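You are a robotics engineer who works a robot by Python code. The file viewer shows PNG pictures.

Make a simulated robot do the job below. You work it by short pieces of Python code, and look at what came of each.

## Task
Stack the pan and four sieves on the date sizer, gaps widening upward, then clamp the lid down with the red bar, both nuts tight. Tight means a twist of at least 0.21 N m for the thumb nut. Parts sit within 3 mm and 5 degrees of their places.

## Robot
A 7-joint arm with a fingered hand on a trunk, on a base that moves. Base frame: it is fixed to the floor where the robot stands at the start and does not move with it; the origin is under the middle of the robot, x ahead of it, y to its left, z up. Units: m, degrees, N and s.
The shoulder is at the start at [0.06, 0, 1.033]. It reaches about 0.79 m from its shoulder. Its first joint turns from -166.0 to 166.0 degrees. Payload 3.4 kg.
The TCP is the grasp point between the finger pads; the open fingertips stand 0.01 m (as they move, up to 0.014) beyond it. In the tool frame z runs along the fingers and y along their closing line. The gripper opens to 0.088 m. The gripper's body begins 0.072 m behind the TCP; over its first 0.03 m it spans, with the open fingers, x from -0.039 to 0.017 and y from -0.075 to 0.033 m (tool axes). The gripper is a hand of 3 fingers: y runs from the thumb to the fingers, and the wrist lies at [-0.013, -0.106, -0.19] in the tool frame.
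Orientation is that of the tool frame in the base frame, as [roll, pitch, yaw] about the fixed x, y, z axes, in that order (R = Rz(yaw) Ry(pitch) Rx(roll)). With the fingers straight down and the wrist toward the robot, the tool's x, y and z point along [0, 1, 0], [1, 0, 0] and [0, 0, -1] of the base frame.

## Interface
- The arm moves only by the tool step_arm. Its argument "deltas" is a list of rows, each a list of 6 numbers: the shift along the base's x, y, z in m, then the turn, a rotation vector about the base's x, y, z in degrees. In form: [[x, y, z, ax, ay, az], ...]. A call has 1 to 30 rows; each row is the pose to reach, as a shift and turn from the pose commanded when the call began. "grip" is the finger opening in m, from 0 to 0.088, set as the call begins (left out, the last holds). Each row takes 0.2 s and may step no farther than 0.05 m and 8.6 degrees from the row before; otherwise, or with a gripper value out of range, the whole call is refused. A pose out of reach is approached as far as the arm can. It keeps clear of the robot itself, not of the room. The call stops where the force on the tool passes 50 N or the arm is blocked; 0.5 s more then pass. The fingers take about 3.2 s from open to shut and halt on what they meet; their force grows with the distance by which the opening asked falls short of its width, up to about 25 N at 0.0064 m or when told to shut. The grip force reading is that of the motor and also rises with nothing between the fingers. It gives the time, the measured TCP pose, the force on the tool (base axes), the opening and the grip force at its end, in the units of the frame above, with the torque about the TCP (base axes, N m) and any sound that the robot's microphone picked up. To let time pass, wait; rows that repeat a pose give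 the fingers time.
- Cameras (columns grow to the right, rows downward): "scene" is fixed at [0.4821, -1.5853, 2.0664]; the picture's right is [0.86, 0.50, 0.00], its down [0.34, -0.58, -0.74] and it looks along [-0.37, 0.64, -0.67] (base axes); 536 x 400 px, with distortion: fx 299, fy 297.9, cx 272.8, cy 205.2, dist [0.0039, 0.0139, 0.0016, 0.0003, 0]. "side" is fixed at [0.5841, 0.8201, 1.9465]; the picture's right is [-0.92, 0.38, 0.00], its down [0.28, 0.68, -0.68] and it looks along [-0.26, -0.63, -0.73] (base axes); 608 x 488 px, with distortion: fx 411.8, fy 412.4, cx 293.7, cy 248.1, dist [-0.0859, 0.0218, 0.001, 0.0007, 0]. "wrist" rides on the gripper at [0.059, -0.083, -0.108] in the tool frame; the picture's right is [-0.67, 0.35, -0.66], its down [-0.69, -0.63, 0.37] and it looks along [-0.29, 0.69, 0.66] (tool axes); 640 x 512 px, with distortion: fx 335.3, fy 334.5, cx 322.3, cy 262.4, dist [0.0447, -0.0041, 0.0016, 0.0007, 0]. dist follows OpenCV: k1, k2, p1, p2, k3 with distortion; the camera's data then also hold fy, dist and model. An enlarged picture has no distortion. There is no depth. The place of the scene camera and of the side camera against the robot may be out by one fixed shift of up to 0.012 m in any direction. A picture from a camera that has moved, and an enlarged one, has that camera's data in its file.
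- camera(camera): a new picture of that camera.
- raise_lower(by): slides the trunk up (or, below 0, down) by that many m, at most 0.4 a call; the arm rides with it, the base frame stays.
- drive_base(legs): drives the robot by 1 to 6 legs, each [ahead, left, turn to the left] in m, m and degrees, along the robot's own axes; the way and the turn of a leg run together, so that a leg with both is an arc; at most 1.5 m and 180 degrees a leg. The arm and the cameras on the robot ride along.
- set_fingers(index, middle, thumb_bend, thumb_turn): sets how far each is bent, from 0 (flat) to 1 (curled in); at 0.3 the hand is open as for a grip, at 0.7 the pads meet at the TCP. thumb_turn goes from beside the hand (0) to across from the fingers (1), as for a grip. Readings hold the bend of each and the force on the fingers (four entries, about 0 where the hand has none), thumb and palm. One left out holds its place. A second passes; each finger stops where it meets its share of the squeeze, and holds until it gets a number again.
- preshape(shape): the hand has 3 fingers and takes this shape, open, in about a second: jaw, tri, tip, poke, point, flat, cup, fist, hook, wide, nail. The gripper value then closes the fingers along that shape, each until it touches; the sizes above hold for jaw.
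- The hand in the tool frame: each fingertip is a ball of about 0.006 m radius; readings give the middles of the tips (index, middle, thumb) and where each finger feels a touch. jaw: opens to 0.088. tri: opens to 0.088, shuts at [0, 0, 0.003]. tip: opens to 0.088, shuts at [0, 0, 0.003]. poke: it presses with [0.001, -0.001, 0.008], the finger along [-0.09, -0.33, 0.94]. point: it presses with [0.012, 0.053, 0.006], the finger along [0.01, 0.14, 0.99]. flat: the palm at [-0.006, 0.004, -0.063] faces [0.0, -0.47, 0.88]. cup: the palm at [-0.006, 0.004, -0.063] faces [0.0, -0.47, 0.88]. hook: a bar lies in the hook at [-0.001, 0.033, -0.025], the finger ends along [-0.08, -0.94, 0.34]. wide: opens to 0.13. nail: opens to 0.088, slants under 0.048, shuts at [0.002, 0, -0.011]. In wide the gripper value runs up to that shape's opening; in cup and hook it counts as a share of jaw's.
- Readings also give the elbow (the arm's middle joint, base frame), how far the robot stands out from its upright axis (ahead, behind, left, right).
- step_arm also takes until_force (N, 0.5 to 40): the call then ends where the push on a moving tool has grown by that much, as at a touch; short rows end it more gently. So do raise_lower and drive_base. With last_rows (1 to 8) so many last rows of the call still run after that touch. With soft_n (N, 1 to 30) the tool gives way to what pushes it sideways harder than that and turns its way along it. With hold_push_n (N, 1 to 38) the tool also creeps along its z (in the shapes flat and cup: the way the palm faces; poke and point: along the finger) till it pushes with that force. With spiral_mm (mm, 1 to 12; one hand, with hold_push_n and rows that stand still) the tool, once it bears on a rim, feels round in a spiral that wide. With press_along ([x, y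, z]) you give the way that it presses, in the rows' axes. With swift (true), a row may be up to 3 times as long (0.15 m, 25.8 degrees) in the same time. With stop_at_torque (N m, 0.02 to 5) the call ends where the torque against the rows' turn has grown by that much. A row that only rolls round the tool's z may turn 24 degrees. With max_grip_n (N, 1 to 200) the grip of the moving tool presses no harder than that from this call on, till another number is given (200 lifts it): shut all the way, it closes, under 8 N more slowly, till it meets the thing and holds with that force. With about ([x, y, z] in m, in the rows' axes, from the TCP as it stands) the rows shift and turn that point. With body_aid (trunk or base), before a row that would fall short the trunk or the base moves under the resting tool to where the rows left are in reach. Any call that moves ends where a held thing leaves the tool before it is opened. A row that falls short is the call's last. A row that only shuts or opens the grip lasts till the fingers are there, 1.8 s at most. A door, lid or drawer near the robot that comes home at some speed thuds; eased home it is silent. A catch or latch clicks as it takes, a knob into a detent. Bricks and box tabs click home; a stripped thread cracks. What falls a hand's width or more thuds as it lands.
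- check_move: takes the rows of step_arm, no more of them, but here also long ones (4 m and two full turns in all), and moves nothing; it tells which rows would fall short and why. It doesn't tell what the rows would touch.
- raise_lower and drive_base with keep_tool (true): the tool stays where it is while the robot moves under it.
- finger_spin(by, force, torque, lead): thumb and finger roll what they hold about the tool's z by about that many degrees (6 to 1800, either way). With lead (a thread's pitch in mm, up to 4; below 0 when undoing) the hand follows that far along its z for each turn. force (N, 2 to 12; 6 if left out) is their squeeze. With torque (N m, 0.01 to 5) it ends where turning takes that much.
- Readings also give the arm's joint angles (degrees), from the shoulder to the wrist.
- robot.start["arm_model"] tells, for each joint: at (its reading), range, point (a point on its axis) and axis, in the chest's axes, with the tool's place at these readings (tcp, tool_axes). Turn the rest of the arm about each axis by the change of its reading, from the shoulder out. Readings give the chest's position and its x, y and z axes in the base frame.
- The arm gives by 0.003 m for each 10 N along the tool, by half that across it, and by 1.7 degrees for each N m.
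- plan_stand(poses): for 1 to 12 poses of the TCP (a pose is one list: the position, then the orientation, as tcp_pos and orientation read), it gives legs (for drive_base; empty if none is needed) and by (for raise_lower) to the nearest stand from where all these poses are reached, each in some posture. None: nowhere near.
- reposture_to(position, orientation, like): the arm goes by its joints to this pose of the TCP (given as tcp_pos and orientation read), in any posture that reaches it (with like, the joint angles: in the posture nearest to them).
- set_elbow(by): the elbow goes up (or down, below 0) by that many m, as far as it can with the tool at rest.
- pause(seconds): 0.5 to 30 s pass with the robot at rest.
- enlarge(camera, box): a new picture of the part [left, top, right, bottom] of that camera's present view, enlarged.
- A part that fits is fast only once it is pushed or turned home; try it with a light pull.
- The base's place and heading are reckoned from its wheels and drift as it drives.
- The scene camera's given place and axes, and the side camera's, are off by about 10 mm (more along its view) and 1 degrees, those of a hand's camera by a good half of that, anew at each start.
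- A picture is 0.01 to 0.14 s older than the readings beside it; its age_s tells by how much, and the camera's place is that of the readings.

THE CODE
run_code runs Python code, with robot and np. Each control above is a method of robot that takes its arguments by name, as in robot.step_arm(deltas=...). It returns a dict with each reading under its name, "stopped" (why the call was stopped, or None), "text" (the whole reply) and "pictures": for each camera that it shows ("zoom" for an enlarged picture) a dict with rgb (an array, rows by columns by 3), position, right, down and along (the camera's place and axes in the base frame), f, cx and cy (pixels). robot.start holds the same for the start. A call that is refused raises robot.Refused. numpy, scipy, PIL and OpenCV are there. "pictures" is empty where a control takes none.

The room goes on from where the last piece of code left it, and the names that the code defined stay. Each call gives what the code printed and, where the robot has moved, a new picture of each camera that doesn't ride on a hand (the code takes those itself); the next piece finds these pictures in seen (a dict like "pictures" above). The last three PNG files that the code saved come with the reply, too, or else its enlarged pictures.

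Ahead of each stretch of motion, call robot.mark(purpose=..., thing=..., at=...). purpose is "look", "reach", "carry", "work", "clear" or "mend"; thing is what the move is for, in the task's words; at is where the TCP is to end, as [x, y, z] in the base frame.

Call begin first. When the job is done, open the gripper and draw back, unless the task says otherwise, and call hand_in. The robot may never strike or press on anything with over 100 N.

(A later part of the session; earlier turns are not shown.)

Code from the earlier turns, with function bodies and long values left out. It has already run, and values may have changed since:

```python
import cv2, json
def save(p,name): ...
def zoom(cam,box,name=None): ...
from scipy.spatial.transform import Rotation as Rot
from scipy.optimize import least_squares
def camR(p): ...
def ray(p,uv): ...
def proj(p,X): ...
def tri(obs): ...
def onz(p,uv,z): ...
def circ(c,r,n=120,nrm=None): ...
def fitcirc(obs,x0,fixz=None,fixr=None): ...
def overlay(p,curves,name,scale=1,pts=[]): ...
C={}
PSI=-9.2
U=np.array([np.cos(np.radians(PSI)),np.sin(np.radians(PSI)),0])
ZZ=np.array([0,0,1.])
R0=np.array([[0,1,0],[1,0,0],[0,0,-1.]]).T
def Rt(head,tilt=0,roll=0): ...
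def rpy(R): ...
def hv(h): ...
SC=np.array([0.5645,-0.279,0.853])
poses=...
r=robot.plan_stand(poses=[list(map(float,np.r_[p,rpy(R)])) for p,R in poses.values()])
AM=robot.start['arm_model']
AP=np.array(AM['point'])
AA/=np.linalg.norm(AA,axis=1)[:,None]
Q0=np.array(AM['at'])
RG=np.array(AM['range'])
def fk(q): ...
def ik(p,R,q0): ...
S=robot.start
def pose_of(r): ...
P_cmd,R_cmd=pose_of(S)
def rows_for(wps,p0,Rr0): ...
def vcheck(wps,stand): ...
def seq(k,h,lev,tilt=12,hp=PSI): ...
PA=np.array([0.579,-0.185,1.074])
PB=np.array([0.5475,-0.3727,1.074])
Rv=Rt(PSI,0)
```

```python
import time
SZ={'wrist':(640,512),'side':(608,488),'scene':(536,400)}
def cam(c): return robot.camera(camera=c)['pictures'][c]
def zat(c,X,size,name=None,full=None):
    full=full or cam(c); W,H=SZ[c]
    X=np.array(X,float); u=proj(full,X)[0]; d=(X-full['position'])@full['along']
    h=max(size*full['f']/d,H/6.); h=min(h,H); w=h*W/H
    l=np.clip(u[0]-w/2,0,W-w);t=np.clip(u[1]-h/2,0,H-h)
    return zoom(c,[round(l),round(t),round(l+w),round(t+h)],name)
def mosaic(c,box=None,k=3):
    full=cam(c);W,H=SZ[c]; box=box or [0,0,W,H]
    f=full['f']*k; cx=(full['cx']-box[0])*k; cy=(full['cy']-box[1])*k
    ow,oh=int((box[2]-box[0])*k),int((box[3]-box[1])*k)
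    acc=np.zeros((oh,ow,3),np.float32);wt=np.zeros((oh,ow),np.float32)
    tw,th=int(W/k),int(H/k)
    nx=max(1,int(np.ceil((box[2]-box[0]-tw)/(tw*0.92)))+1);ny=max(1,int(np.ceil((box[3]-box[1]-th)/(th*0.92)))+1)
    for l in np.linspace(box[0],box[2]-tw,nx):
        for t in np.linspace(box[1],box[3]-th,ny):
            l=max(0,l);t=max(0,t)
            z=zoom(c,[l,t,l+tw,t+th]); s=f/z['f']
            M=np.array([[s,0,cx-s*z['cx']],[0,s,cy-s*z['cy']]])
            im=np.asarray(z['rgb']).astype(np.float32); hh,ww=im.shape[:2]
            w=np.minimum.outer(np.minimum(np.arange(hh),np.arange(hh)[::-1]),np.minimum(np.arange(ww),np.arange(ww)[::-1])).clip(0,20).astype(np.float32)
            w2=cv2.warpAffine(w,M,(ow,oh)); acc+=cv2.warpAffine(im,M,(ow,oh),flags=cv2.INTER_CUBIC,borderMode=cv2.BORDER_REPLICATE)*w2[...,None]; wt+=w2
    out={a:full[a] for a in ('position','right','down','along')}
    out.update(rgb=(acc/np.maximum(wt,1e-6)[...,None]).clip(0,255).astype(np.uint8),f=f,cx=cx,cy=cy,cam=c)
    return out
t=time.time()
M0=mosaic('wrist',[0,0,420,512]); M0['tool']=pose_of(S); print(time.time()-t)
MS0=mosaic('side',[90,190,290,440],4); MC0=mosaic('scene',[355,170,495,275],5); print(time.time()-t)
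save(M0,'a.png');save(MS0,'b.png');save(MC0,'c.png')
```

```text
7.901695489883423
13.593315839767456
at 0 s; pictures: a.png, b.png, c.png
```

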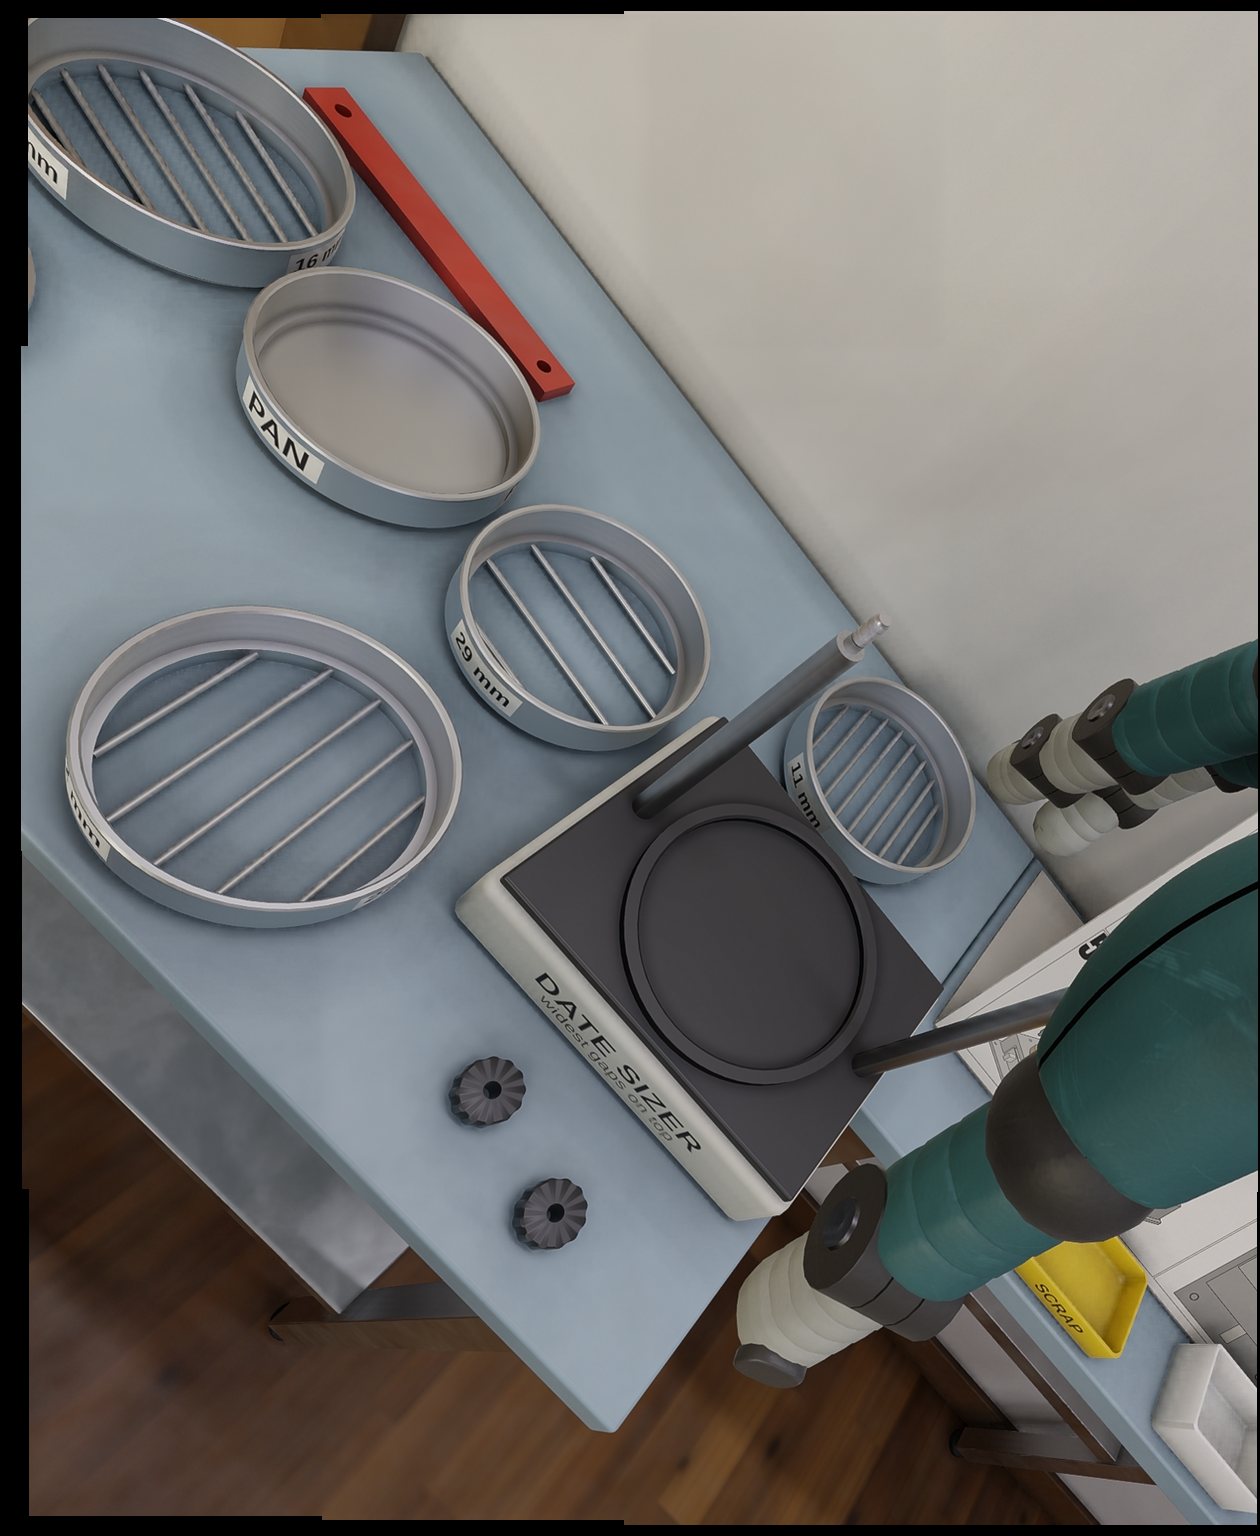

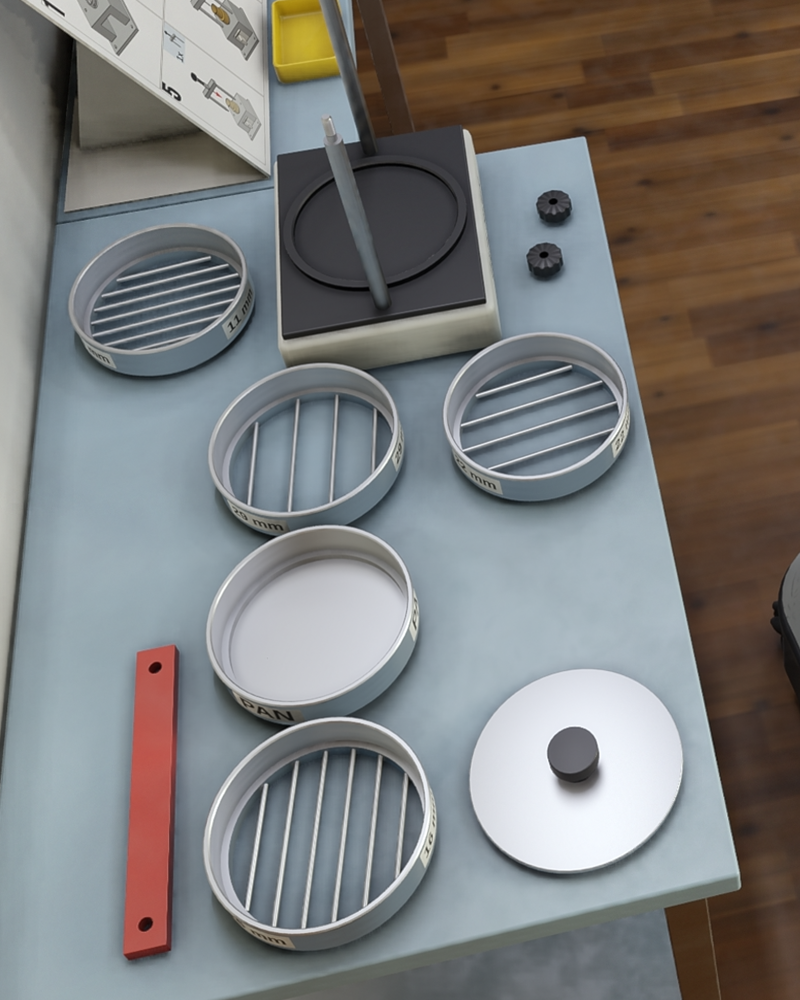

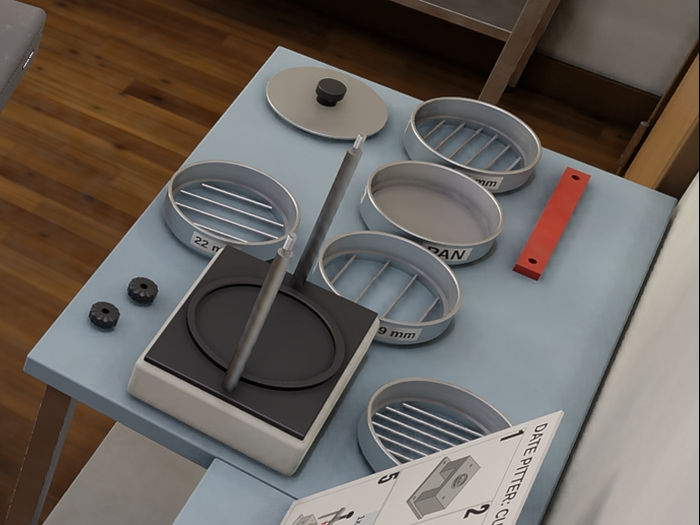

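```python
robot.mark(purpose='reach',thing='pan',at=[0.626,0.088,0.812])
r=robot.drive_base(legs=[[0.128,0.072,-9.2]]); print(r['text']); LAST=r
P_cmd,R_cmd=pose_of(r)
M1=mosaic('wrist',[0,0,420,512]); M1['tool']=pose_of(r); save(M1,'a.png')
```

```text
t: 1.7
tcp_pos: [0.4466, -0.1872, 1.2341]
orientation: [179.9, 0.1, 81.2]
ft_force: [0.5, 0.5, 0.3]
torque: [-0.01, -0.03, 0.01]
finger_gap: 0.0877
gripper_force: 0.1
shape: jaw
bend: [0.3, 0.3, 0.3, 0.97]
finger forces: [0.0, 0.1, 0.0, 0.0, 0.0, 0.1]
fingertips: [[0.0056, 0.049, 0.0021], [-0.0088, 0.0501, 0.0033], [-0.0004, -0.0504, 0.0012]]
joint angles: [2.6, -11.7, -36.9, 80.7, 16.4, 79.9, -39.5]
elbow: [0.163, 0.0377, 1.2912]
trunk travel left (down, up): [-0.506, 0.084]
robot x, y, heading: [0.1344, 0.0607, -9.1]
stands out: [0.412, 0.264, 0.272, 0.276]
chest position: [0.1327, 0.0617, 1.0323]
chest axes: [[0.9879, -0.1551, 0.0005], [0.1551, 0.9879, -0.0004], [-0.0004, 0.0004, 1.0]]
at 2 s; pictures: scene, side, a.png
```

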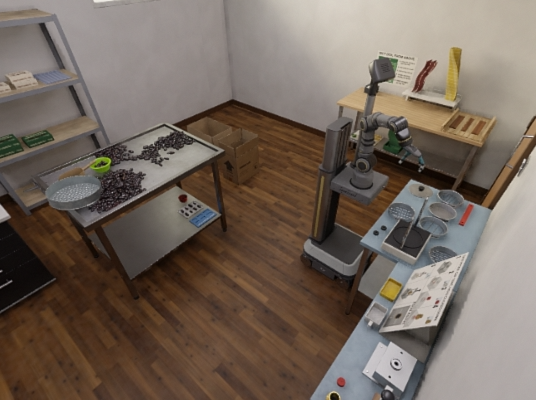

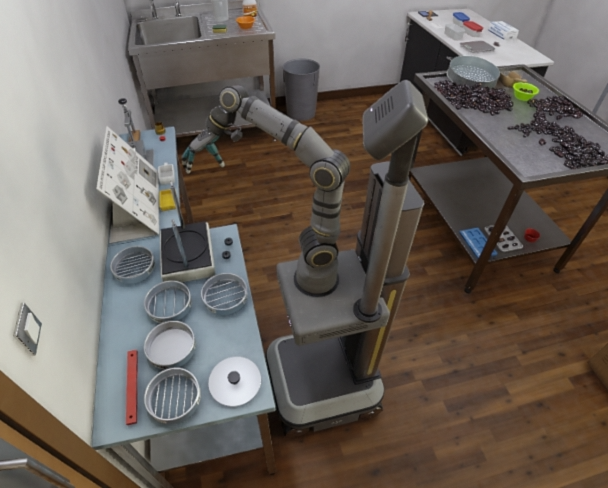

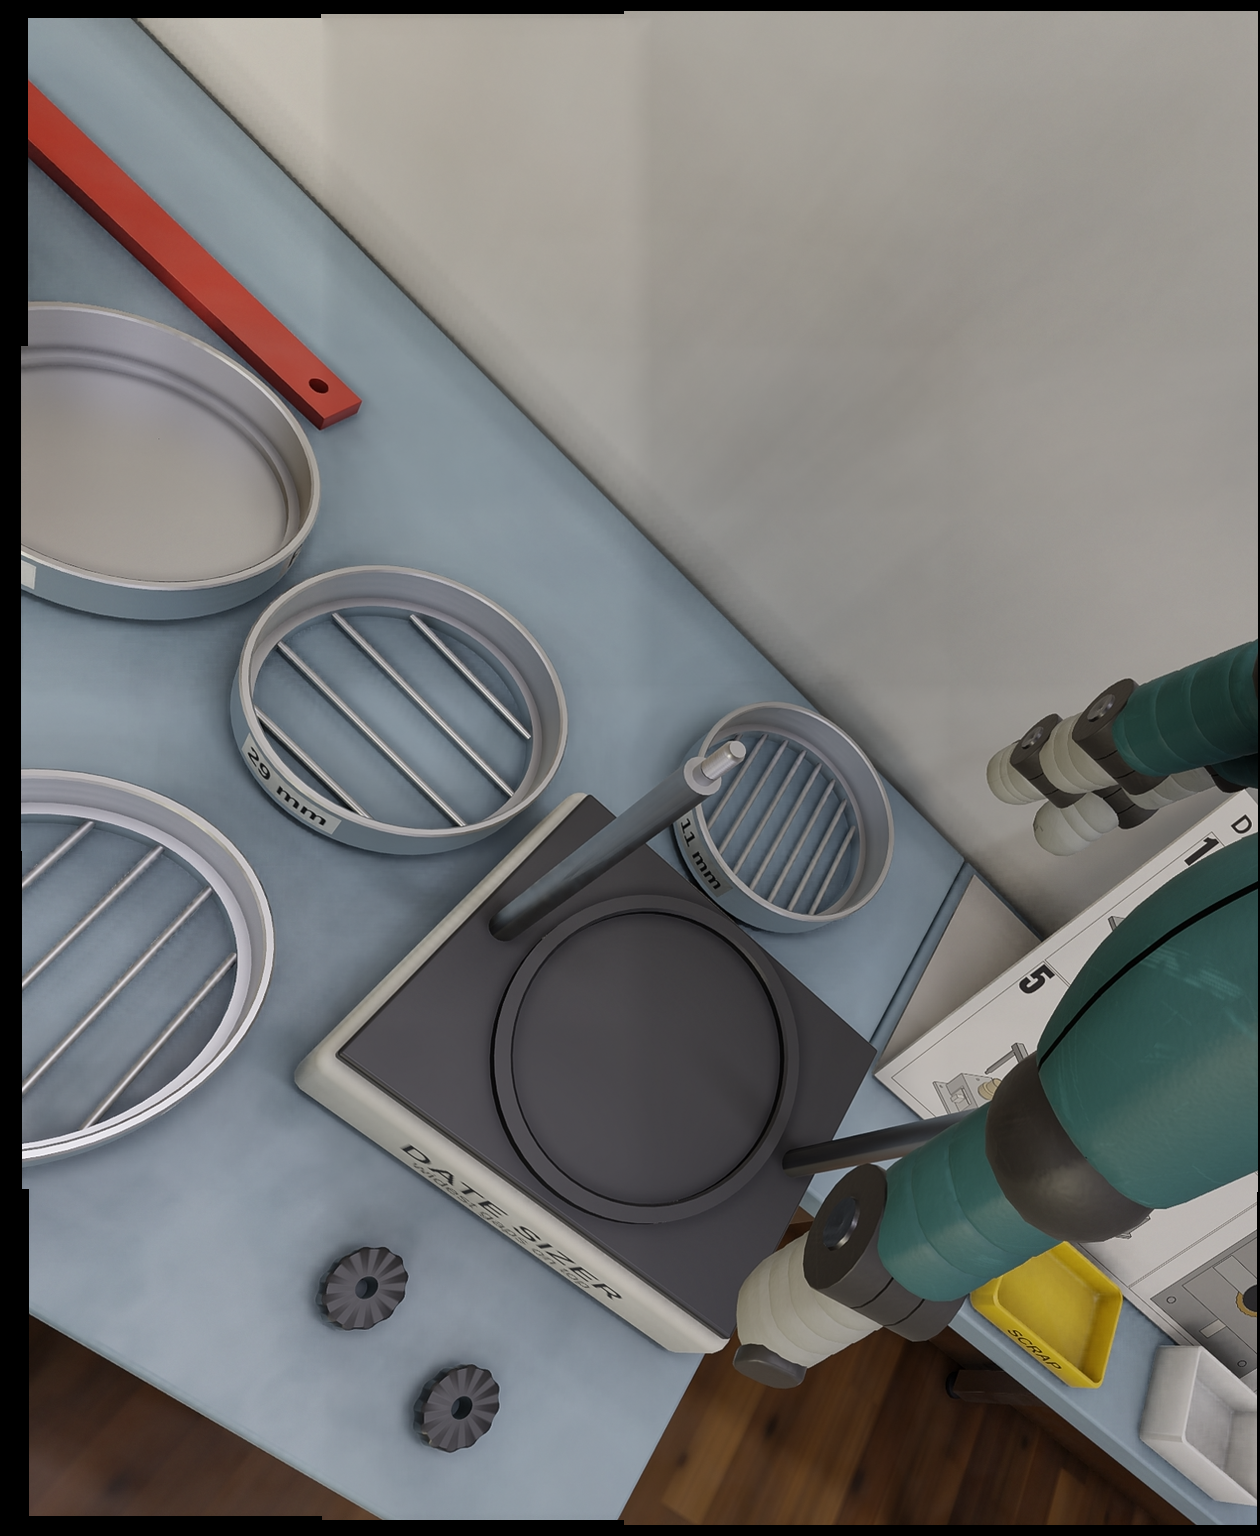

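```python
from scipy.spatial.transform import Slerp
def mkpath(wps,vmax=0.042,wmax=7.5,blend=0.05,acc=0.014,vend=0.0,p0=None,R0_=None):
    P=[P_cmd if p0 is None else p0]+[np.array(w[0],float) for w in wps]; Rs=[R_cmd if R0_ is None else R0_]+[w[1] for w in wps]
    rv=[np.degrees(Rot.from_matrix(R@Rs[0].T).as_rotvec()) for R in Rs]
    X=np.array([np.r_[p,a*vmax/wmax] for p,a in zip(P,rv)])
    nrm=lambda d:np.maximum(np.linalg.norm(d[...,:3],axis=-1),np.linalg.norm(d[...,3:],axis=-1))
    bl=blend if hasattr(blend,'__len__') else [blend]*len(X)
    pts=[X[0]]
    for i in range(1,len(X)-1):
        a=X[i]-X[i-1];b=X[i+1]-X[i];la,lb=nrm(a),nrm(b)
        A=X[i]-a/la*min(bl[i-1],la*(0.5 if i>1 else 0.8));B=X[i]+b/lb*min(bl[i-1],lb*(0.5 if i<len(X)-2 else 0.8))
        for t in np.linspace(0,1,25): pts.append((1-t)**2*A+2*t*(1-t)*X[i]+t*t*B)
    pts.append(X[-1]);pts=np.array(pts)
    s=np.r_[0,np.cumsum(nrm(np.diff(pts,axis=0)))];L=s[-1]
    if L<1e-6: return [(P[-1],Rs[-1])]
    ss=np.linspace(0,L,600);m=(ss[1:]+ss[:-1])/2
    v=np.minimum(vmax,np.minimum(np.sqrt(2*acc*m),np.sqrt(vend**2+2*acc*(L-m))));T=np.r_[0,np.cumsum(np.diff(ss)/v)]
    n=max(1,int(np.ceil(T[-1])));sq=np.interp(np.arange(1,n+1)/n*T[-1],T,ss)
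    Y=np.array([np.interp(sq,s,pts[:,j]) for j in range(6)]).T
    return [(y[:3],Rot.from_rotvec(np.radians(y[3:]*wmax/vmax)).as_matrix()@Rs[0]) for y in Y]
def brief(r):
    print('t',r['t'],'stopped:',r['stopped'],'| tcp',r['tcp_pos'],r['orientation'],'| cmd',P_cmd.round(4),rpy(R_cmd).round(1),'\n   F',r['ft_force'],'T',r['torque'],'gap',r['finger_gap'],'gf',r['gripper_force'],'ff',r['finger forces'],'\n   q',r['joint angles'],'elbow',r['elbow'],'chest z',r['chest position'][2])
    known=('t:','tcp_pos','orientation','ft_force','torque','finger_gap','gripper_force','shape','bend','finger forces','fingertips','joint angles','elbow','trunk travel','robot x','stands out','chest ')
    ex=[l for l in r['text'].split('\n') if l.strip() and not l.startswith(known)]
    if ex: print('   >>',' | '.join(ex))
def run(path,check=True,quiet=False,**kw):
    global P_cmd,R_cmd,LAST
    if check:
        idx=np.unique(np.linspace(0,len(path)-1,min(len(path),30)).round().astype(int))
        t=robot.check_move(deltas=rows_for([path[i] for i in idx],P_cmd,R_cmd))['text']
        if not t.startswith('every row'): raise Exception(t)
    for i in range(0,len(path),30):
        ch=path[i:i+30]
        r=robot.step_arm(deltas=rows_for(ch,P_cmd,R_cmd),**kw); LAST=r
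        if r['stopped'] or 'hold_push_n' in kw or 'soft_n' in kw: P_cmd,R_cmd=pose_of(r)
        else: P_cmd,R_cmd=ch[-1][0].copy(),ch[-1][1].copy()
        if r['stopped']: break
    if not quiet: brief(r)
    return r
def wm(box=[0,0,480,512],k=3,name=None):
    m=mosaic('wrist',box,k); m['tool']=pose_of(LAST); m['cmd']=(P_cmd.copy(),R_cmd.copy()); m['tips']=np.array(LAST['fingertips'])
    if name: save(m,name)
    return m
g=np.r_[C['pan'][:2],0.812]-0.076*U
robot.mark(purpose='reach',thing='pan',at=list(map(float,g)))
path=mkpath([(np.array([0.56,0.0,1.12]),Rt(PSI,6)),(g+ZZ*0.085,Rt(PSI,12))],blend=0.12)
print(len(path))
r=run(path,grip=0.036)
M2=wm(name='a.png')
```

```text
15
t 6.0 stopped: None | tcp [0.6262, 0.0871, 0.8962] [167.9, -0.1, 80.9] | cmd [0.6256 0.0886 0.897 ] [168.    0.   80.8] 
   F [-0.3, -0.6, 0.2] T [-0.01, 0.01, 0.03] gap 0.0357 gf 0.0 ff [0.0, 0.0, 0.1, 0.0, 0.0, 0.0] 
   q [45.8, 21.4, 67.0, 132.7, -116.0, 30.7, 116.8] elbow [0.2808, -0.0175, 1.2706] chest z 1.0323
   >> joints allow a turn about the tool's z of: [190.0, -350.0]
at 6 s; pictures: scene, side, a.png
```

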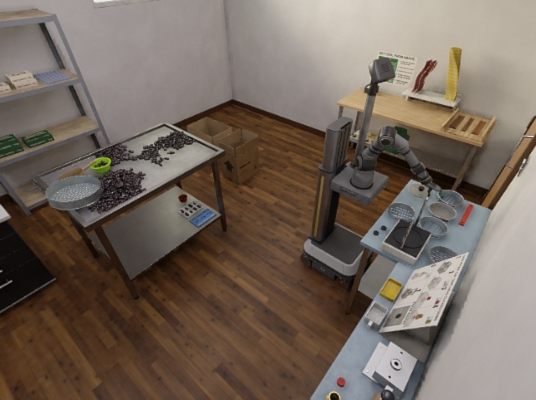

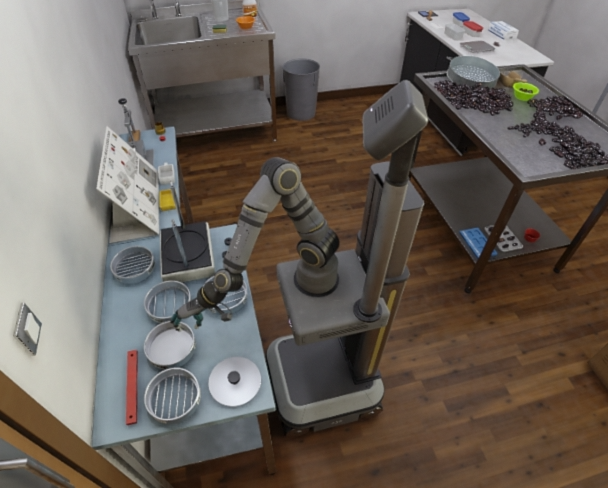

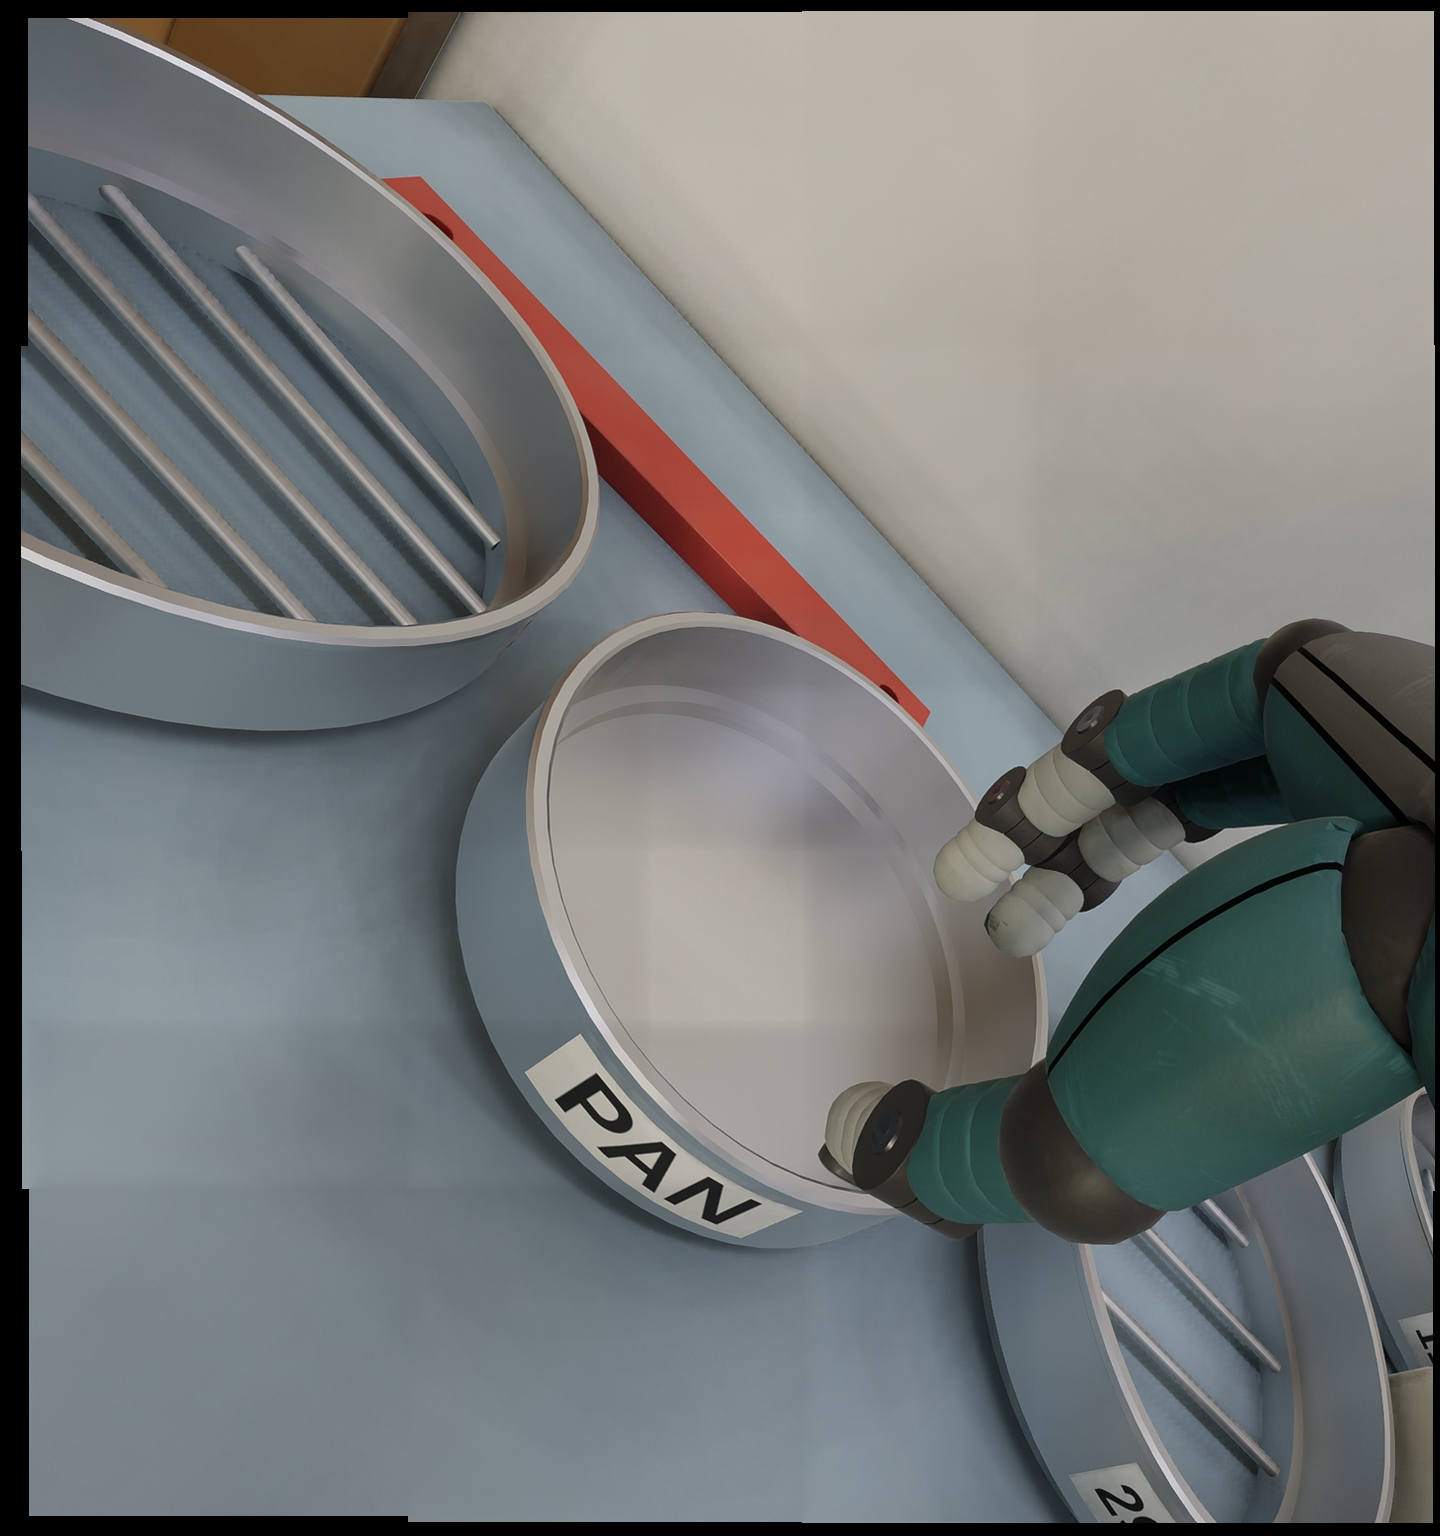

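```python
for m in (M0,M1,M2):
    p,R=m['tool']; print(R.T@(m['position']-p), (R.T@camR(m)).T.round(4).tolist())
def crop(m,box,s=1):
    o=dict(m); l,t,r_,b=[int(x) for x in box]; l=max(l,0);t=max(t,0)
    im=np.asarray(m['rgb'])[t:b,l:r_]
    if s!=1: im=cv2.resize(im,None,fx=s,fy=s,interpolation=cv2.INTER_CUBIC if s>1 else cv2.INTER_AREA)
    o.update(rgb=im,f=m['f']*s,cx=(m['cx']-l+0.5)*s-0.5,cy=(m['cy']-t+0.5)*s-0.5); return o
def ball(m,c,r=0.006): return circ(c,r,40,nrm=c-m['position'])
p,R=M2['tool']; print(M2['tips'])
overlay(crop(M2,[750,650,1250,1280],1.5),[ball(M2,p+R@t) for t in M2['tips']],'a.png')
z=zat('side',p+ZZ*0.04,0.2); overlay(z,[ball(z,p+R@t) for t in M2['tips']],'b.png',1.5); ZS2=z
z=zat('scene',p+ZZ*0.04,0.2); overlay(z,[ball(z,p+R@t) for t in M2['tips']],'c.png',2); ZC2=z
```

```text
[ 0.0582 -0.0837 -0.1072] [[-0.6703, 0.3474, -0.6558], [-0.6853, -0.6289, 0.3673], [-0.2848, 0.6956, 0.6596]]
[ 0.0585 -0.0821 -0.1068] [[-0.6707, 0.3472, -0.6555], [-0.6841, -0.631, 0.3658], [-0.2866, 0.6937, 0.6607]]
[ 0.0592 -0.0834 -0.1078] [[-0.6698, 0.3502, -0.6547], [-0.686, -0.6294, 0.3652], [-0.2842, 0.6937, 0.6618]]
[[ 0.0049  0.0237  0.0031]
 [-0.009   0.0236  0.0026]
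 [ 0.     -0.0253  0.0028]]
at 6 s; pictures: a.png, b.png, c.png
```

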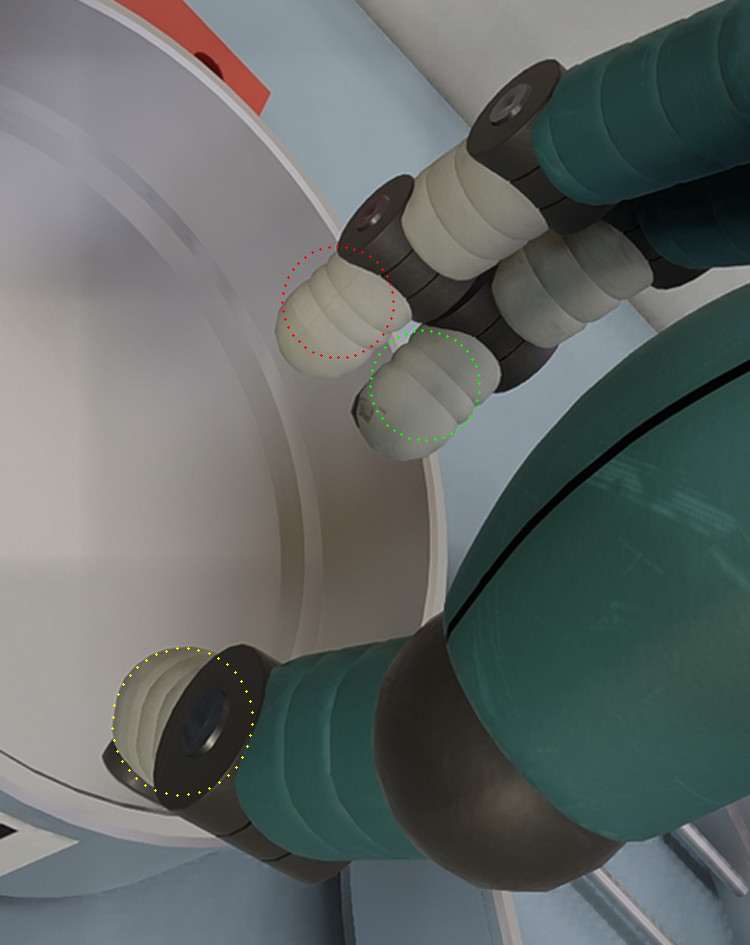

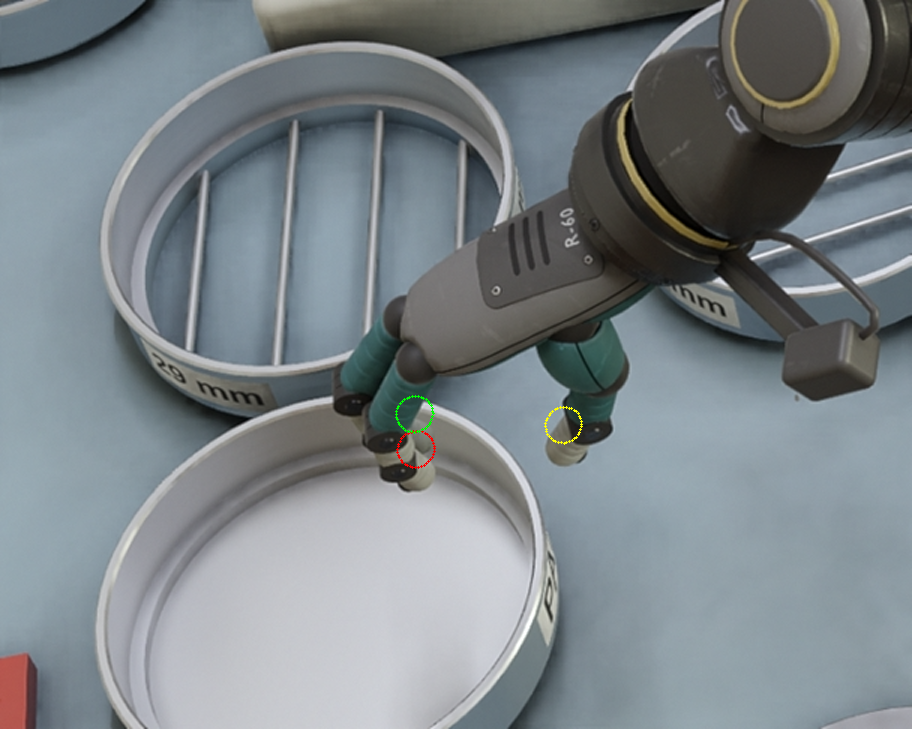

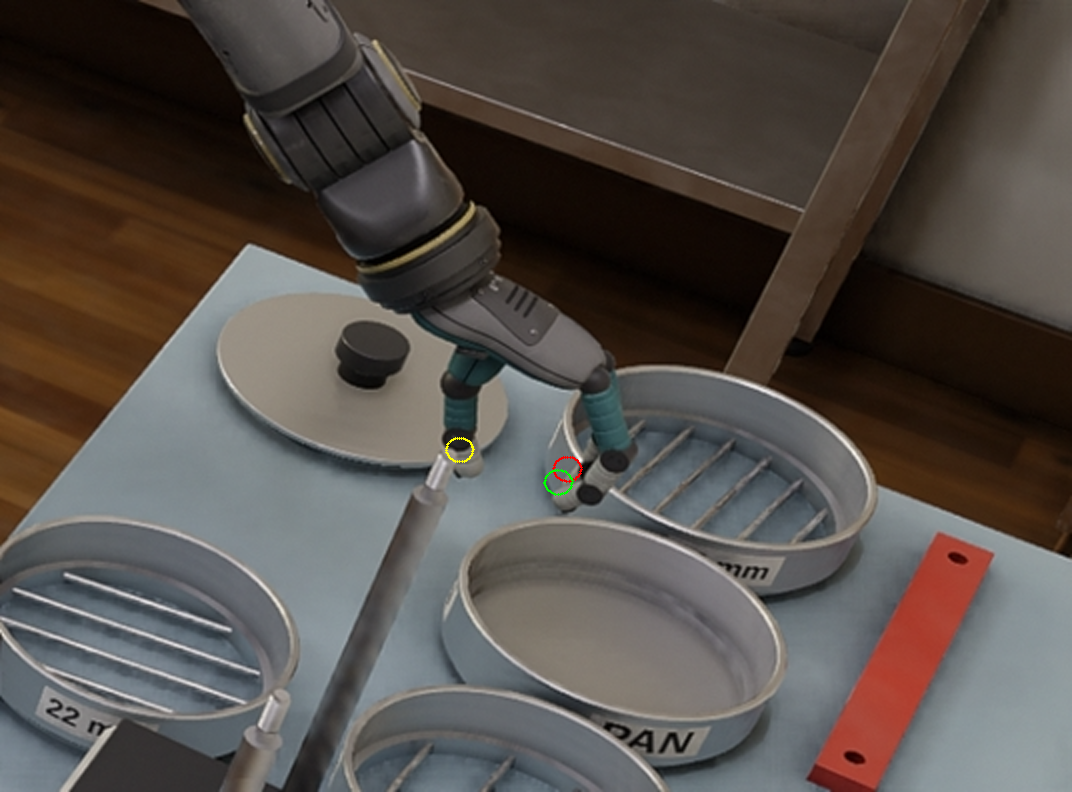

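```python
p,R=M2['cmd']; print(R.T@(M2['position']-p), (R.T@camR(M2)).T.round(4).tolist())
ZS2['cam']='side';ZC2['cam']='scene'
M0['id']=0;M1['id']=1;M2['id']=2
M0['tips']=np.array(S['fingertips']);M1['tips']=M0['tips']
OBS={
'bar_fr':[(M0,(574,383)),(M1,(361,401)),(M2,(930,712)),(MS0,(137,648)),(MC0,(541,274))],
'bar_nr':[(M0,(541,391)),(M1,(323,418)),(MS0,(177,645)),(MC0,(515,265))],
'bar_fl':[(M0,(344,88)),(M2,(419,176)),(MS0,(123,953)),(MC0,(590,175))],
'bar_nl':[(M0,(305,88)),(MS0,(169,945)),(MC0,(566,167))],
'hole1':[(M0,(544,366)),(M1,(318,386)),(MS0,(155,667)),(MC0,(532,260))],
'hole2':[(M0,(343,110)),(MS0,(146,924)),(MC0,(575,177))],
'tab_fl':[(M0,(425,54)),(M2,(487,103)),(MC0,(677,198))],
'nut1':[(M0,(492,1090)),(M1,(367,1287)),(MS0,(545,255)),(MC0,(143,286))],
'nut2':[(M0,(555,1213)),(M1,(462,1407)),(MS0,(553,201)),(MC0,(104,311))],
'postA':[(M0,(882,622)),(M1,(737,748)),(MS0,(326,118)),(MC0,(360,137))],
'pl_nl':[(M0,(502,877)),(M1,(338,1053)),(MS0,(486,297)),(MC0,(221,247))],
'pl_fr':[(M0,(943,988)),(M1,(877,1048)),(MS0,(277,155)),(MC0,(304,436))],
'pl_fl':[(M0,(724,717)),(M1,(589,794)),(MS0,(282,333)),(MC0,(378,313))],
'pl_nr':[(M0,(790,1203)),(M1,(727,1341)),(MS0,(462,125)),(MC0,(145,354))],
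's29e':[(M0,(673,672)),(M1,(528,738)),(M2,(1245,1243))],
's16a':[(M0,(237,113)),(M2,(241,249))],
's16b':[(M0,(187,86)),(M2,(105,189))],
's16c':[(M2,(496,543)),(MS0,(265,785))],
}
RIM={
'pan':[(M2,[(536,800),(570,680),(620,634),(700,619),(800,643),(900,715),(560,920),(620,1040),(720,1147),(830,1200),(1040,1010)]),
       (M1,[(60,305),(180,333),(270,398),(316,490),(285,558),(180,586),(60,570)]),
       (M0,[(247,340),(270,286),(330,269),(440,305),(510,365),(537,430),(505,488),(445,498),(350,470),(275,402)]),
       (MS0,[(209,622),(250,552),(330,527),(390,547),(413,592),(380,668),(290,704),(230,680)]),
       (MC0,[(368,188),(420,162),(480,187),(503,222),(455,248),(395,227)])],
's29':[(M1,[(243,670),(280,597),(380,569),(480,603),(545,665),(564,725),(520,808),(430,832),(330,803),(262,735)]),
       (M0,[(464,592),(490,525),(550,508),(640,540),(708,645),(680,712),(620,731),(520,692)]),
       (M2,[(1085,1270),(1115,1380),(1180,1490),(1330,1195),(1375,1320),(1388,1450)]),
       (MS0,[(211,452),(250,388),(325,365),(380,385),(401,427),(370,482),(285,515),(230,495)])],
's16':[(M2,[(100,28),(300,135),(450,255),(550,375),(591,480),(560,580),(470,630),(360,638),(200,615),(60,568)]),
       (M0,[(200,33),(300,100),(351,190),(320,241),(260,246),(150,212),(60,150)]),
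       (MS0,[(207,835),(250,755),(340,719),(405,745),(428,797),(395,880),(300,929),(230,900)])],
's22':[(M0,[(73,740),(120,647),(250,610),(380,655),(456,770),(410,873),(290,906),(150,868)]),
       (M1,[(50,772),(170,805),(245,870),(267,950),(220,1050),(100,1133)]),
       (MS0,[(446,410),(475,355),(545,334),(605,355),(627,398),(600,452),(530,478),(465,455)])],
's11':[(M0,[(806,740),(825,692),(865,679),(930,713),(972,805),(950,860),(915,869),(840,825)]),
       (M1,[(725,718),(775,704),(850,745),(892,840),(865,905),(825,919),(750,888)]),
       (MS0,[(72,302),(105,250),(180,226),(228,240),(247,272),(220,322),(140,351),(88,336)])],
}
TIPS=[(M2,M2,0,(968.5,866)),(M2,M2,1,(1021,922)),(M2,M2,2,(872,1129)),(M1,M1,2,(795,1313)),(M1,M1,1,(1061,828)),(M1,M1,0,(1016,774)),
      (ZS2,M2,0,(278,316)),(ZS2,M2,2,(376,299)),(ZC2,M2,2,(235,231)),(ZC2,M2,1,(283,247.5))]
def corr(m,d,dw=None):
    o=dict(m);Rc=camR(m);pos=np.array(m['position'])+Rc@d[:3];Rc=Rc@Rot.from_rotvec(d[3:6]).as_matrix()
    if dw is not None: pos=pos+dw[:3];Rc=Rot.from_rotvec(dw[3:]).as_matrix()@Rc
    o.update(position=pos,right=Rc[:,0],down=Rc[:,1],along=Rc[:,2]);return o
def pj(m,X):
    Xc=(np.atleast_2d(X)-m['position'])@np.array([m['right'],m['down'],m['along']]).T
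    return np.c_[m['f']*Xc[:,0]/Xc[:,2]+m['cx'],m['f']*Xc[:,1]/Xc[:,2]+m['cy']]
def rays(m,uv):
    uv=np.atleast_2d(np.array(uv,float))
    return np.c_[(uv[:,0]-m['cx'])/m['f'],(uv[:,1]-m['cy'])/m['f'],np.ones(len(uv))]@np.array([m['right'],m['down'],m['along']])
def cres(m,uv,c,r,n=ZZ):
    uv=np.atleast_2d(np.array(uv,float));v=rays(m,uv);o=m['position'];X=o+v*(((c-o)@n)/(v@n))[:,None]
    d=X-c;d/=np.linalg.norm(d,axis=1)[:,None];Q=c+r*d;a=pj(m,Q);t=pj(m,Q+1e-5*np.cross(n,d))-a;t/=np.linalg.norm(t,axis=1)[:,None]
    e=uv-a;return e[:,0]*t[:,1]-e[:,1]*t[:,0]
CIRC=[]  # (view, uv list, centre key, z key, r key)
for k,o in RIM.items():
    for m,l in o: CIRC.append((m,l,'c_'+k,'z_rim','r_rim'))
PAR={'he':np.zeros(6),'side':np.zeros(6),'scene':np.zeros(6),'z_rim':np.array([0.828]),'r_rim':np.array([0.076])}
for k in RIM: PAR['c_'+k]=C[k][:2].copy()
def cv(m,P=None):
    P=P or PAR
    if m['cam']=='wrist': return corr(m,P['he'],P.get('v%s'%m.get('id')))
    return corr(m,P[m['cam']])
def BA(verbose=True):
    for k,o in OBS.items():
        if k not in PAR: PAR[k]=tri([(cv(m),u) for m,u in o])[0]
    for m in [m for o in OBS.values() for m,_ in o]+[c[0] for c in CIRC]:
        if m['cam']=='wrist': PAR.setdefault('v%s'%m['id'],np.zeros(6))
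    keys=list(PAR);ix=np.cumsum([0]+[len(PAR[k]) for k in keys])
    def res(x,rep=False):
        P={k:x[ix[i]:ix[i+1]] for i,k in enumerate(keys)};cache={};out=[]
        def g(m):
            if id(m) not in cache: cache[id(m)]=cv(m,P)
            return cache[id(m)]
        for k,o in OBS.items():
            e=[pj(g(m),P[k])[0]-u for m,u in o];out+=e
            if rep and np.abs(e).max()>1.8: print(k,np.round(e,1).tolist())
        for m,l,ck,zk,rk in CIRC:
            e=cres(g(m),l,np.r_[P[ck][:2],P[zk][-1]],P[rk][0]);out.append(e*min(1,np.sqrt(16/len(e))))
            if rep and np.sqrt(np.mean(e**2))>1.2: print(ck,zk,m['cam'],m.get('id'),'rms',np.sqrt(np.mean(e**2)).round(1))
        for m,mt,i,u in TIPS:
            p,R=tool_from_cam(mt); mm=corr(m,P['he']) if m['cam']=='wrist' else g(m); X=p+R@mt['tips'][i]
            e=(pj(mm,X)[0]-u)/m['f']*((X-mm['position'])@mm['along']);out.append(e/0.0007)
            if rep: print('tip',m['cam'],i,(e*1000).round(1),end='; ')
        out.append(P['he']/np.r_[[0.004]*3,[0.008]*3])
        for c in('side','scene'): out.append(P[c]/np.r_[[0.012]*3,[0.015]*3])
        for k in keys:
            if k[0]=='v': out.append(P[k]/(np.r_[0.004,0.004,0.0005,0.001,0.001,0.006] if k=='v0' else np.r_[[0.0004]*3,[0.001]*3]))
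        return np.concatenate(out)
    s=least_squares(res,np.concatenate([PAR[k] for k in keys]),x_scale=0.001,loss='soft_l1',f_scale=1.5)
    cov=np.linalg.pinv(s.jac.T@s.jac);sd=np.sqrt(np.diag(cov))
    for i,k in enumerate(keys): PAR[k]=s.x[ix[i]:ix[i+1]]
    if verbose:
        res(s.x,True);print()
        for i,k in enumerate(keys): print(k,PAR[k],'+-',(sd[ix[i]:ix[i+1]]*1000).round(1))
HE_LIST=[(m['tool'][1].T@(m['position']-m['tool'][0]),m['tool'][1].T@camR(m)) for m in (M0,M1,M2)]
def tool_from_cam(m):
    t=np.mean([h[0] for h in HE_LIST],0);Rm=Rot.from_matrix([h[1] for h in HE_LIST]).mean().as_matrix()
    R=camR(m)@Rm.T;return np.array(m['position'])-R@t,R
BA()
```

```text
[ 0.0575 -0.0831 -0.1068] [[-0.6707, 0.35, -0.6539], [-0.6861, -0.6278, 0.3677], [-0.2819, 0.6952, 0.6612]]
bar_fr [[1.0, 0.5], [0.3, -0.2], [0.2, -0.3], [1.2, 2.0], [-1.0, -0.3]]
bar_nr [[1.6, 1.1], [-1.8, 0.1], [-1.0, 0.1], [-0.0, -1.3]]
postA [[0.6, -0.3], [-0.5, 0.9], [0.0, 0.2], [3.2, -0.4]]
pl_nl [[0.6, 0.8], [-0.2, 0.4], [-0.1, 1.4], [4.6, -2.0]]
pl_nr [[-1.1, -1.0], [0.9, -0.4], [1.1, -1.4], [-1.8, 0.7]]
c_pan z_rim wrist 2 rms 2.3
c_pan z_rim wrist 1 rms 2.5
c_pan z_rim wrist 0 rms 1.8
c_pan z_rim side None rms 1.7
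c_pan z_rim scene None rms 1.8
c_s29 z_rim wrist 1 rms 2.6
c_s29 z_rim wrist 2 rms 3.7
c_s29 z_rim side None rms 1.6
c_s16 z_rim wrist 2 rms 1.3
c_s16 z_rim side None rms 1.5
c_s22 z_rim wrist 0 rms 3.5
c_s22 z_rim wrist 1 rms 1.6
c_s22 z_rim side None rms 1.6
c_s11 z_rim wrist 0 rms 1.9
c_s11 z_rim wrist 1 rms 2.9
tip wrist 0 [-0.1 -0.1]; tip wrist 1 [ 0.3 -0.7]; tip wrist 2 [-0.5  0. ]; tip wrist 2 [-0.5 -0.5]; tip wrist 1 [ 0.3 -1.5]; tip wrist 0 [ 0.1 -0.8]; tip side 0 [ 0.4 -0.8]; tip side 2 [ 1.1 -0.8]; tip scene 2 [-1.3  0.8]; tip scene 1 [0.  0.6]; 
he [ 0.0009 -0.0036 -0.01   -0.0012 -0.0015 -0.0068] +- [0.4 0.6 0.8 2.5 1.4 1.9]
side [-0.0034 -0.005   0.014  -0.0013  0.0001  0.0038] +- [4.1 3.7 2.6 2.5 3.2 2.3]
scene [ 0.0104  0.0059 -0.0085  0.0058 -0.0084 -0.0037] +- [5.1 6.  7.2 3.9 3.1 3.1]
z_rim [0.8369] +- [0.6]
r_rim [0.0744] +- [0.1]
c_pan [0.6933 0.0775] +- [0.5 0.6]
c_s29 [ 0.6672 -0.0854] +- [0.7 0.6]
c_s16 [0.7188 0.2402] +- [0.7 0.7]
c_s22 [ 0.4832 -0.0445] +- [0.6 0.7]
c_s11 [ 0.7553 -0.2982] +- [1.4 0.9]
bar_fr [0.8231 0.0427 0.8103] +- [0.8 0.8 0.9]
bar_nr [0.7964 0.0484 0.8085] +- [0.9 0.9 1. ]
bar_fl [0.8602 0.2676 0.8099] +- [1.  1.  0.8]
bar_nl [0.8327 0.2728 0.8083] +- [1.  1.1 1. ]
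hole1 [0.8129 0.0618 0.81  ] +- [0.8 0.9 1. ]
hole2 [0.8439 0.254  0.8098] +- [0.9 1.  1. ]
tab_fl [0.9605 0.2901 0.7979] +- [1.6 1.3 1.1]
nut1 [ 0.4277 -0.2221  0.817 ] +- [1.  0.8 1.3]
nut2 [ 0.4008 -0.284   0.8172] +- [1.2 1.  1.4]
postA [ 0.5779 -0.1809  1.0786] +- [0.9 0.6 0.9]
pl_nl [ 0.494  -0.1534  0.8592] +- [0.9 0.7 1.6]
pl_fr [ 0.6284 -0.3986  0.8609] +- [1.5 1.1 1.3]
pl_fl [ 0.6625 -0.1798  0.8605] +- [1.  0.7 1.1]
pl_nr [ 0.4581 -0.3721  0.8617] +- [1.3 1.1 1.4]
s29e [ 0.7038 -0.141   0.805 ] +- [1.  0.8 0.9]
s16a [0.7775 0.2666 0.8073] +- [2.  1.2 1.6]
s16b [0.7672 0.2896 0.8037] +- [2.3 1.5 1.9]
s16c [0.754  0.1829 0.8037] +- [0.9 0.8 0.9]
v0 [ 0.0015  0.0002 -0.0006 -0.002   0.0008  0.0045] +- [0.9 0.9 0.5 1.3 1.  1.1]
v1 [-0.0006 -0.0003 -0.      0.      0.0003  0.0005] +- [0.6 0.4 0.4 0.9 0.9 0.9]
v2 [-0.0003 -0.0003  0.0001  0.0013 -0.0005 -0.0011] +- [0.4 0.4 0.4 1.2 0.9 1.1]
at 6 s; pictures: none, as the robot has not moved
```

```python
for m,l,ck,zk,rk in CIRC:
    print(ck,m['cam'],m.get('id'),cres(cv(m),l,np.r_[PAR[ck],PAR[zk]],PAR[rk][0]).round(1))
cs=[circ(np.r_[PAR['c_'+k],PAR['z_rim']],PAR['r_rim'][0]) for k in RIM]
overlay(cv(M2),cs,'a.png',pts=[u for c in CIRC if c[0] is M2 for u in c[1]]);overlay(cv(M1),cs,'b.png',pts=[u for c in CIRC if c[0] is M1 for u in c[1]]);
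```

```text
c_pan wrist 2 [ 1.4 -1.  -3.  -0.2 -1.2  0.7  5.4  3.5 -0.7 -1.7  1. ]
c_pan wrist 1 [-0.6 -1.5  2.5  0.3 -4.4 -0.  -3.7]
c_pan wrist 0 [-1.6 -3.1 -1.6  2.8  1.8  0.1 -1.6  0.1 -0.5  2.3]
c_pan side None [-0.9 -3.3  0.4 -0.4 -1.9 -2.3 -0.9  1.3]
c_pan scene None [-0.  -0.1  1.  -1.7 -3.4 -2.1]
c_s29 wrist 1 [-0.2 -2.3  0.5  5.   2.4 -0.7 -1.2  1.2  3.2  3.9]
c_s29 wrist 0 [ 1.1 -1.4  0.3  1.3 -1.4 -1.4 -1.2 -0.1]
c_s29 wrist 2 [-1.7 -6.1  0.4 -4.2 -4.8  0.3]
c_s29 side None [-0.4 -1.   0.1  0.3 -3.9 -1.5 -1.   0.5]
c_s16 wrist 2 [ 0.1  1.6  2.7  0.7 -1.6  0.3 -0.   1.9 -0.3 -0.8]
c_s16 wrist 0 [-0.  -0.5  0.5 -0.8  1.6  2.   0.8]
c_s16 side None [-0.8  0.1  1.3  1.6  0.5  2.3  0.8  2.6]
c_s22 wrist 0 [ 2.3 -1.3  1.2  6.1  0.  -7.1  0.4  1.5]
c_s22 wrist 1 [-0.5  1.1  0.5 -0.1  3.5  1.2]
c_s22 side None [-0.1 -3.7 -0.6  0.5 -0.9 -0.5  0.9  1.8]
c_s11 wrist 0 [-1.7 -2.6 -0.1  2.3 -0.4 -1.6  1.5  3.1]
c_s11 wrist 1 [-0.9 -0.6  1.9 -2.3 -4.2 -1.   5.4]
c_s11 side None [-0.1 -0.6  1.1  1.7 -1.  -1.1  1.2  1.4]
at 6 s; pictures: a.png, b.png
```

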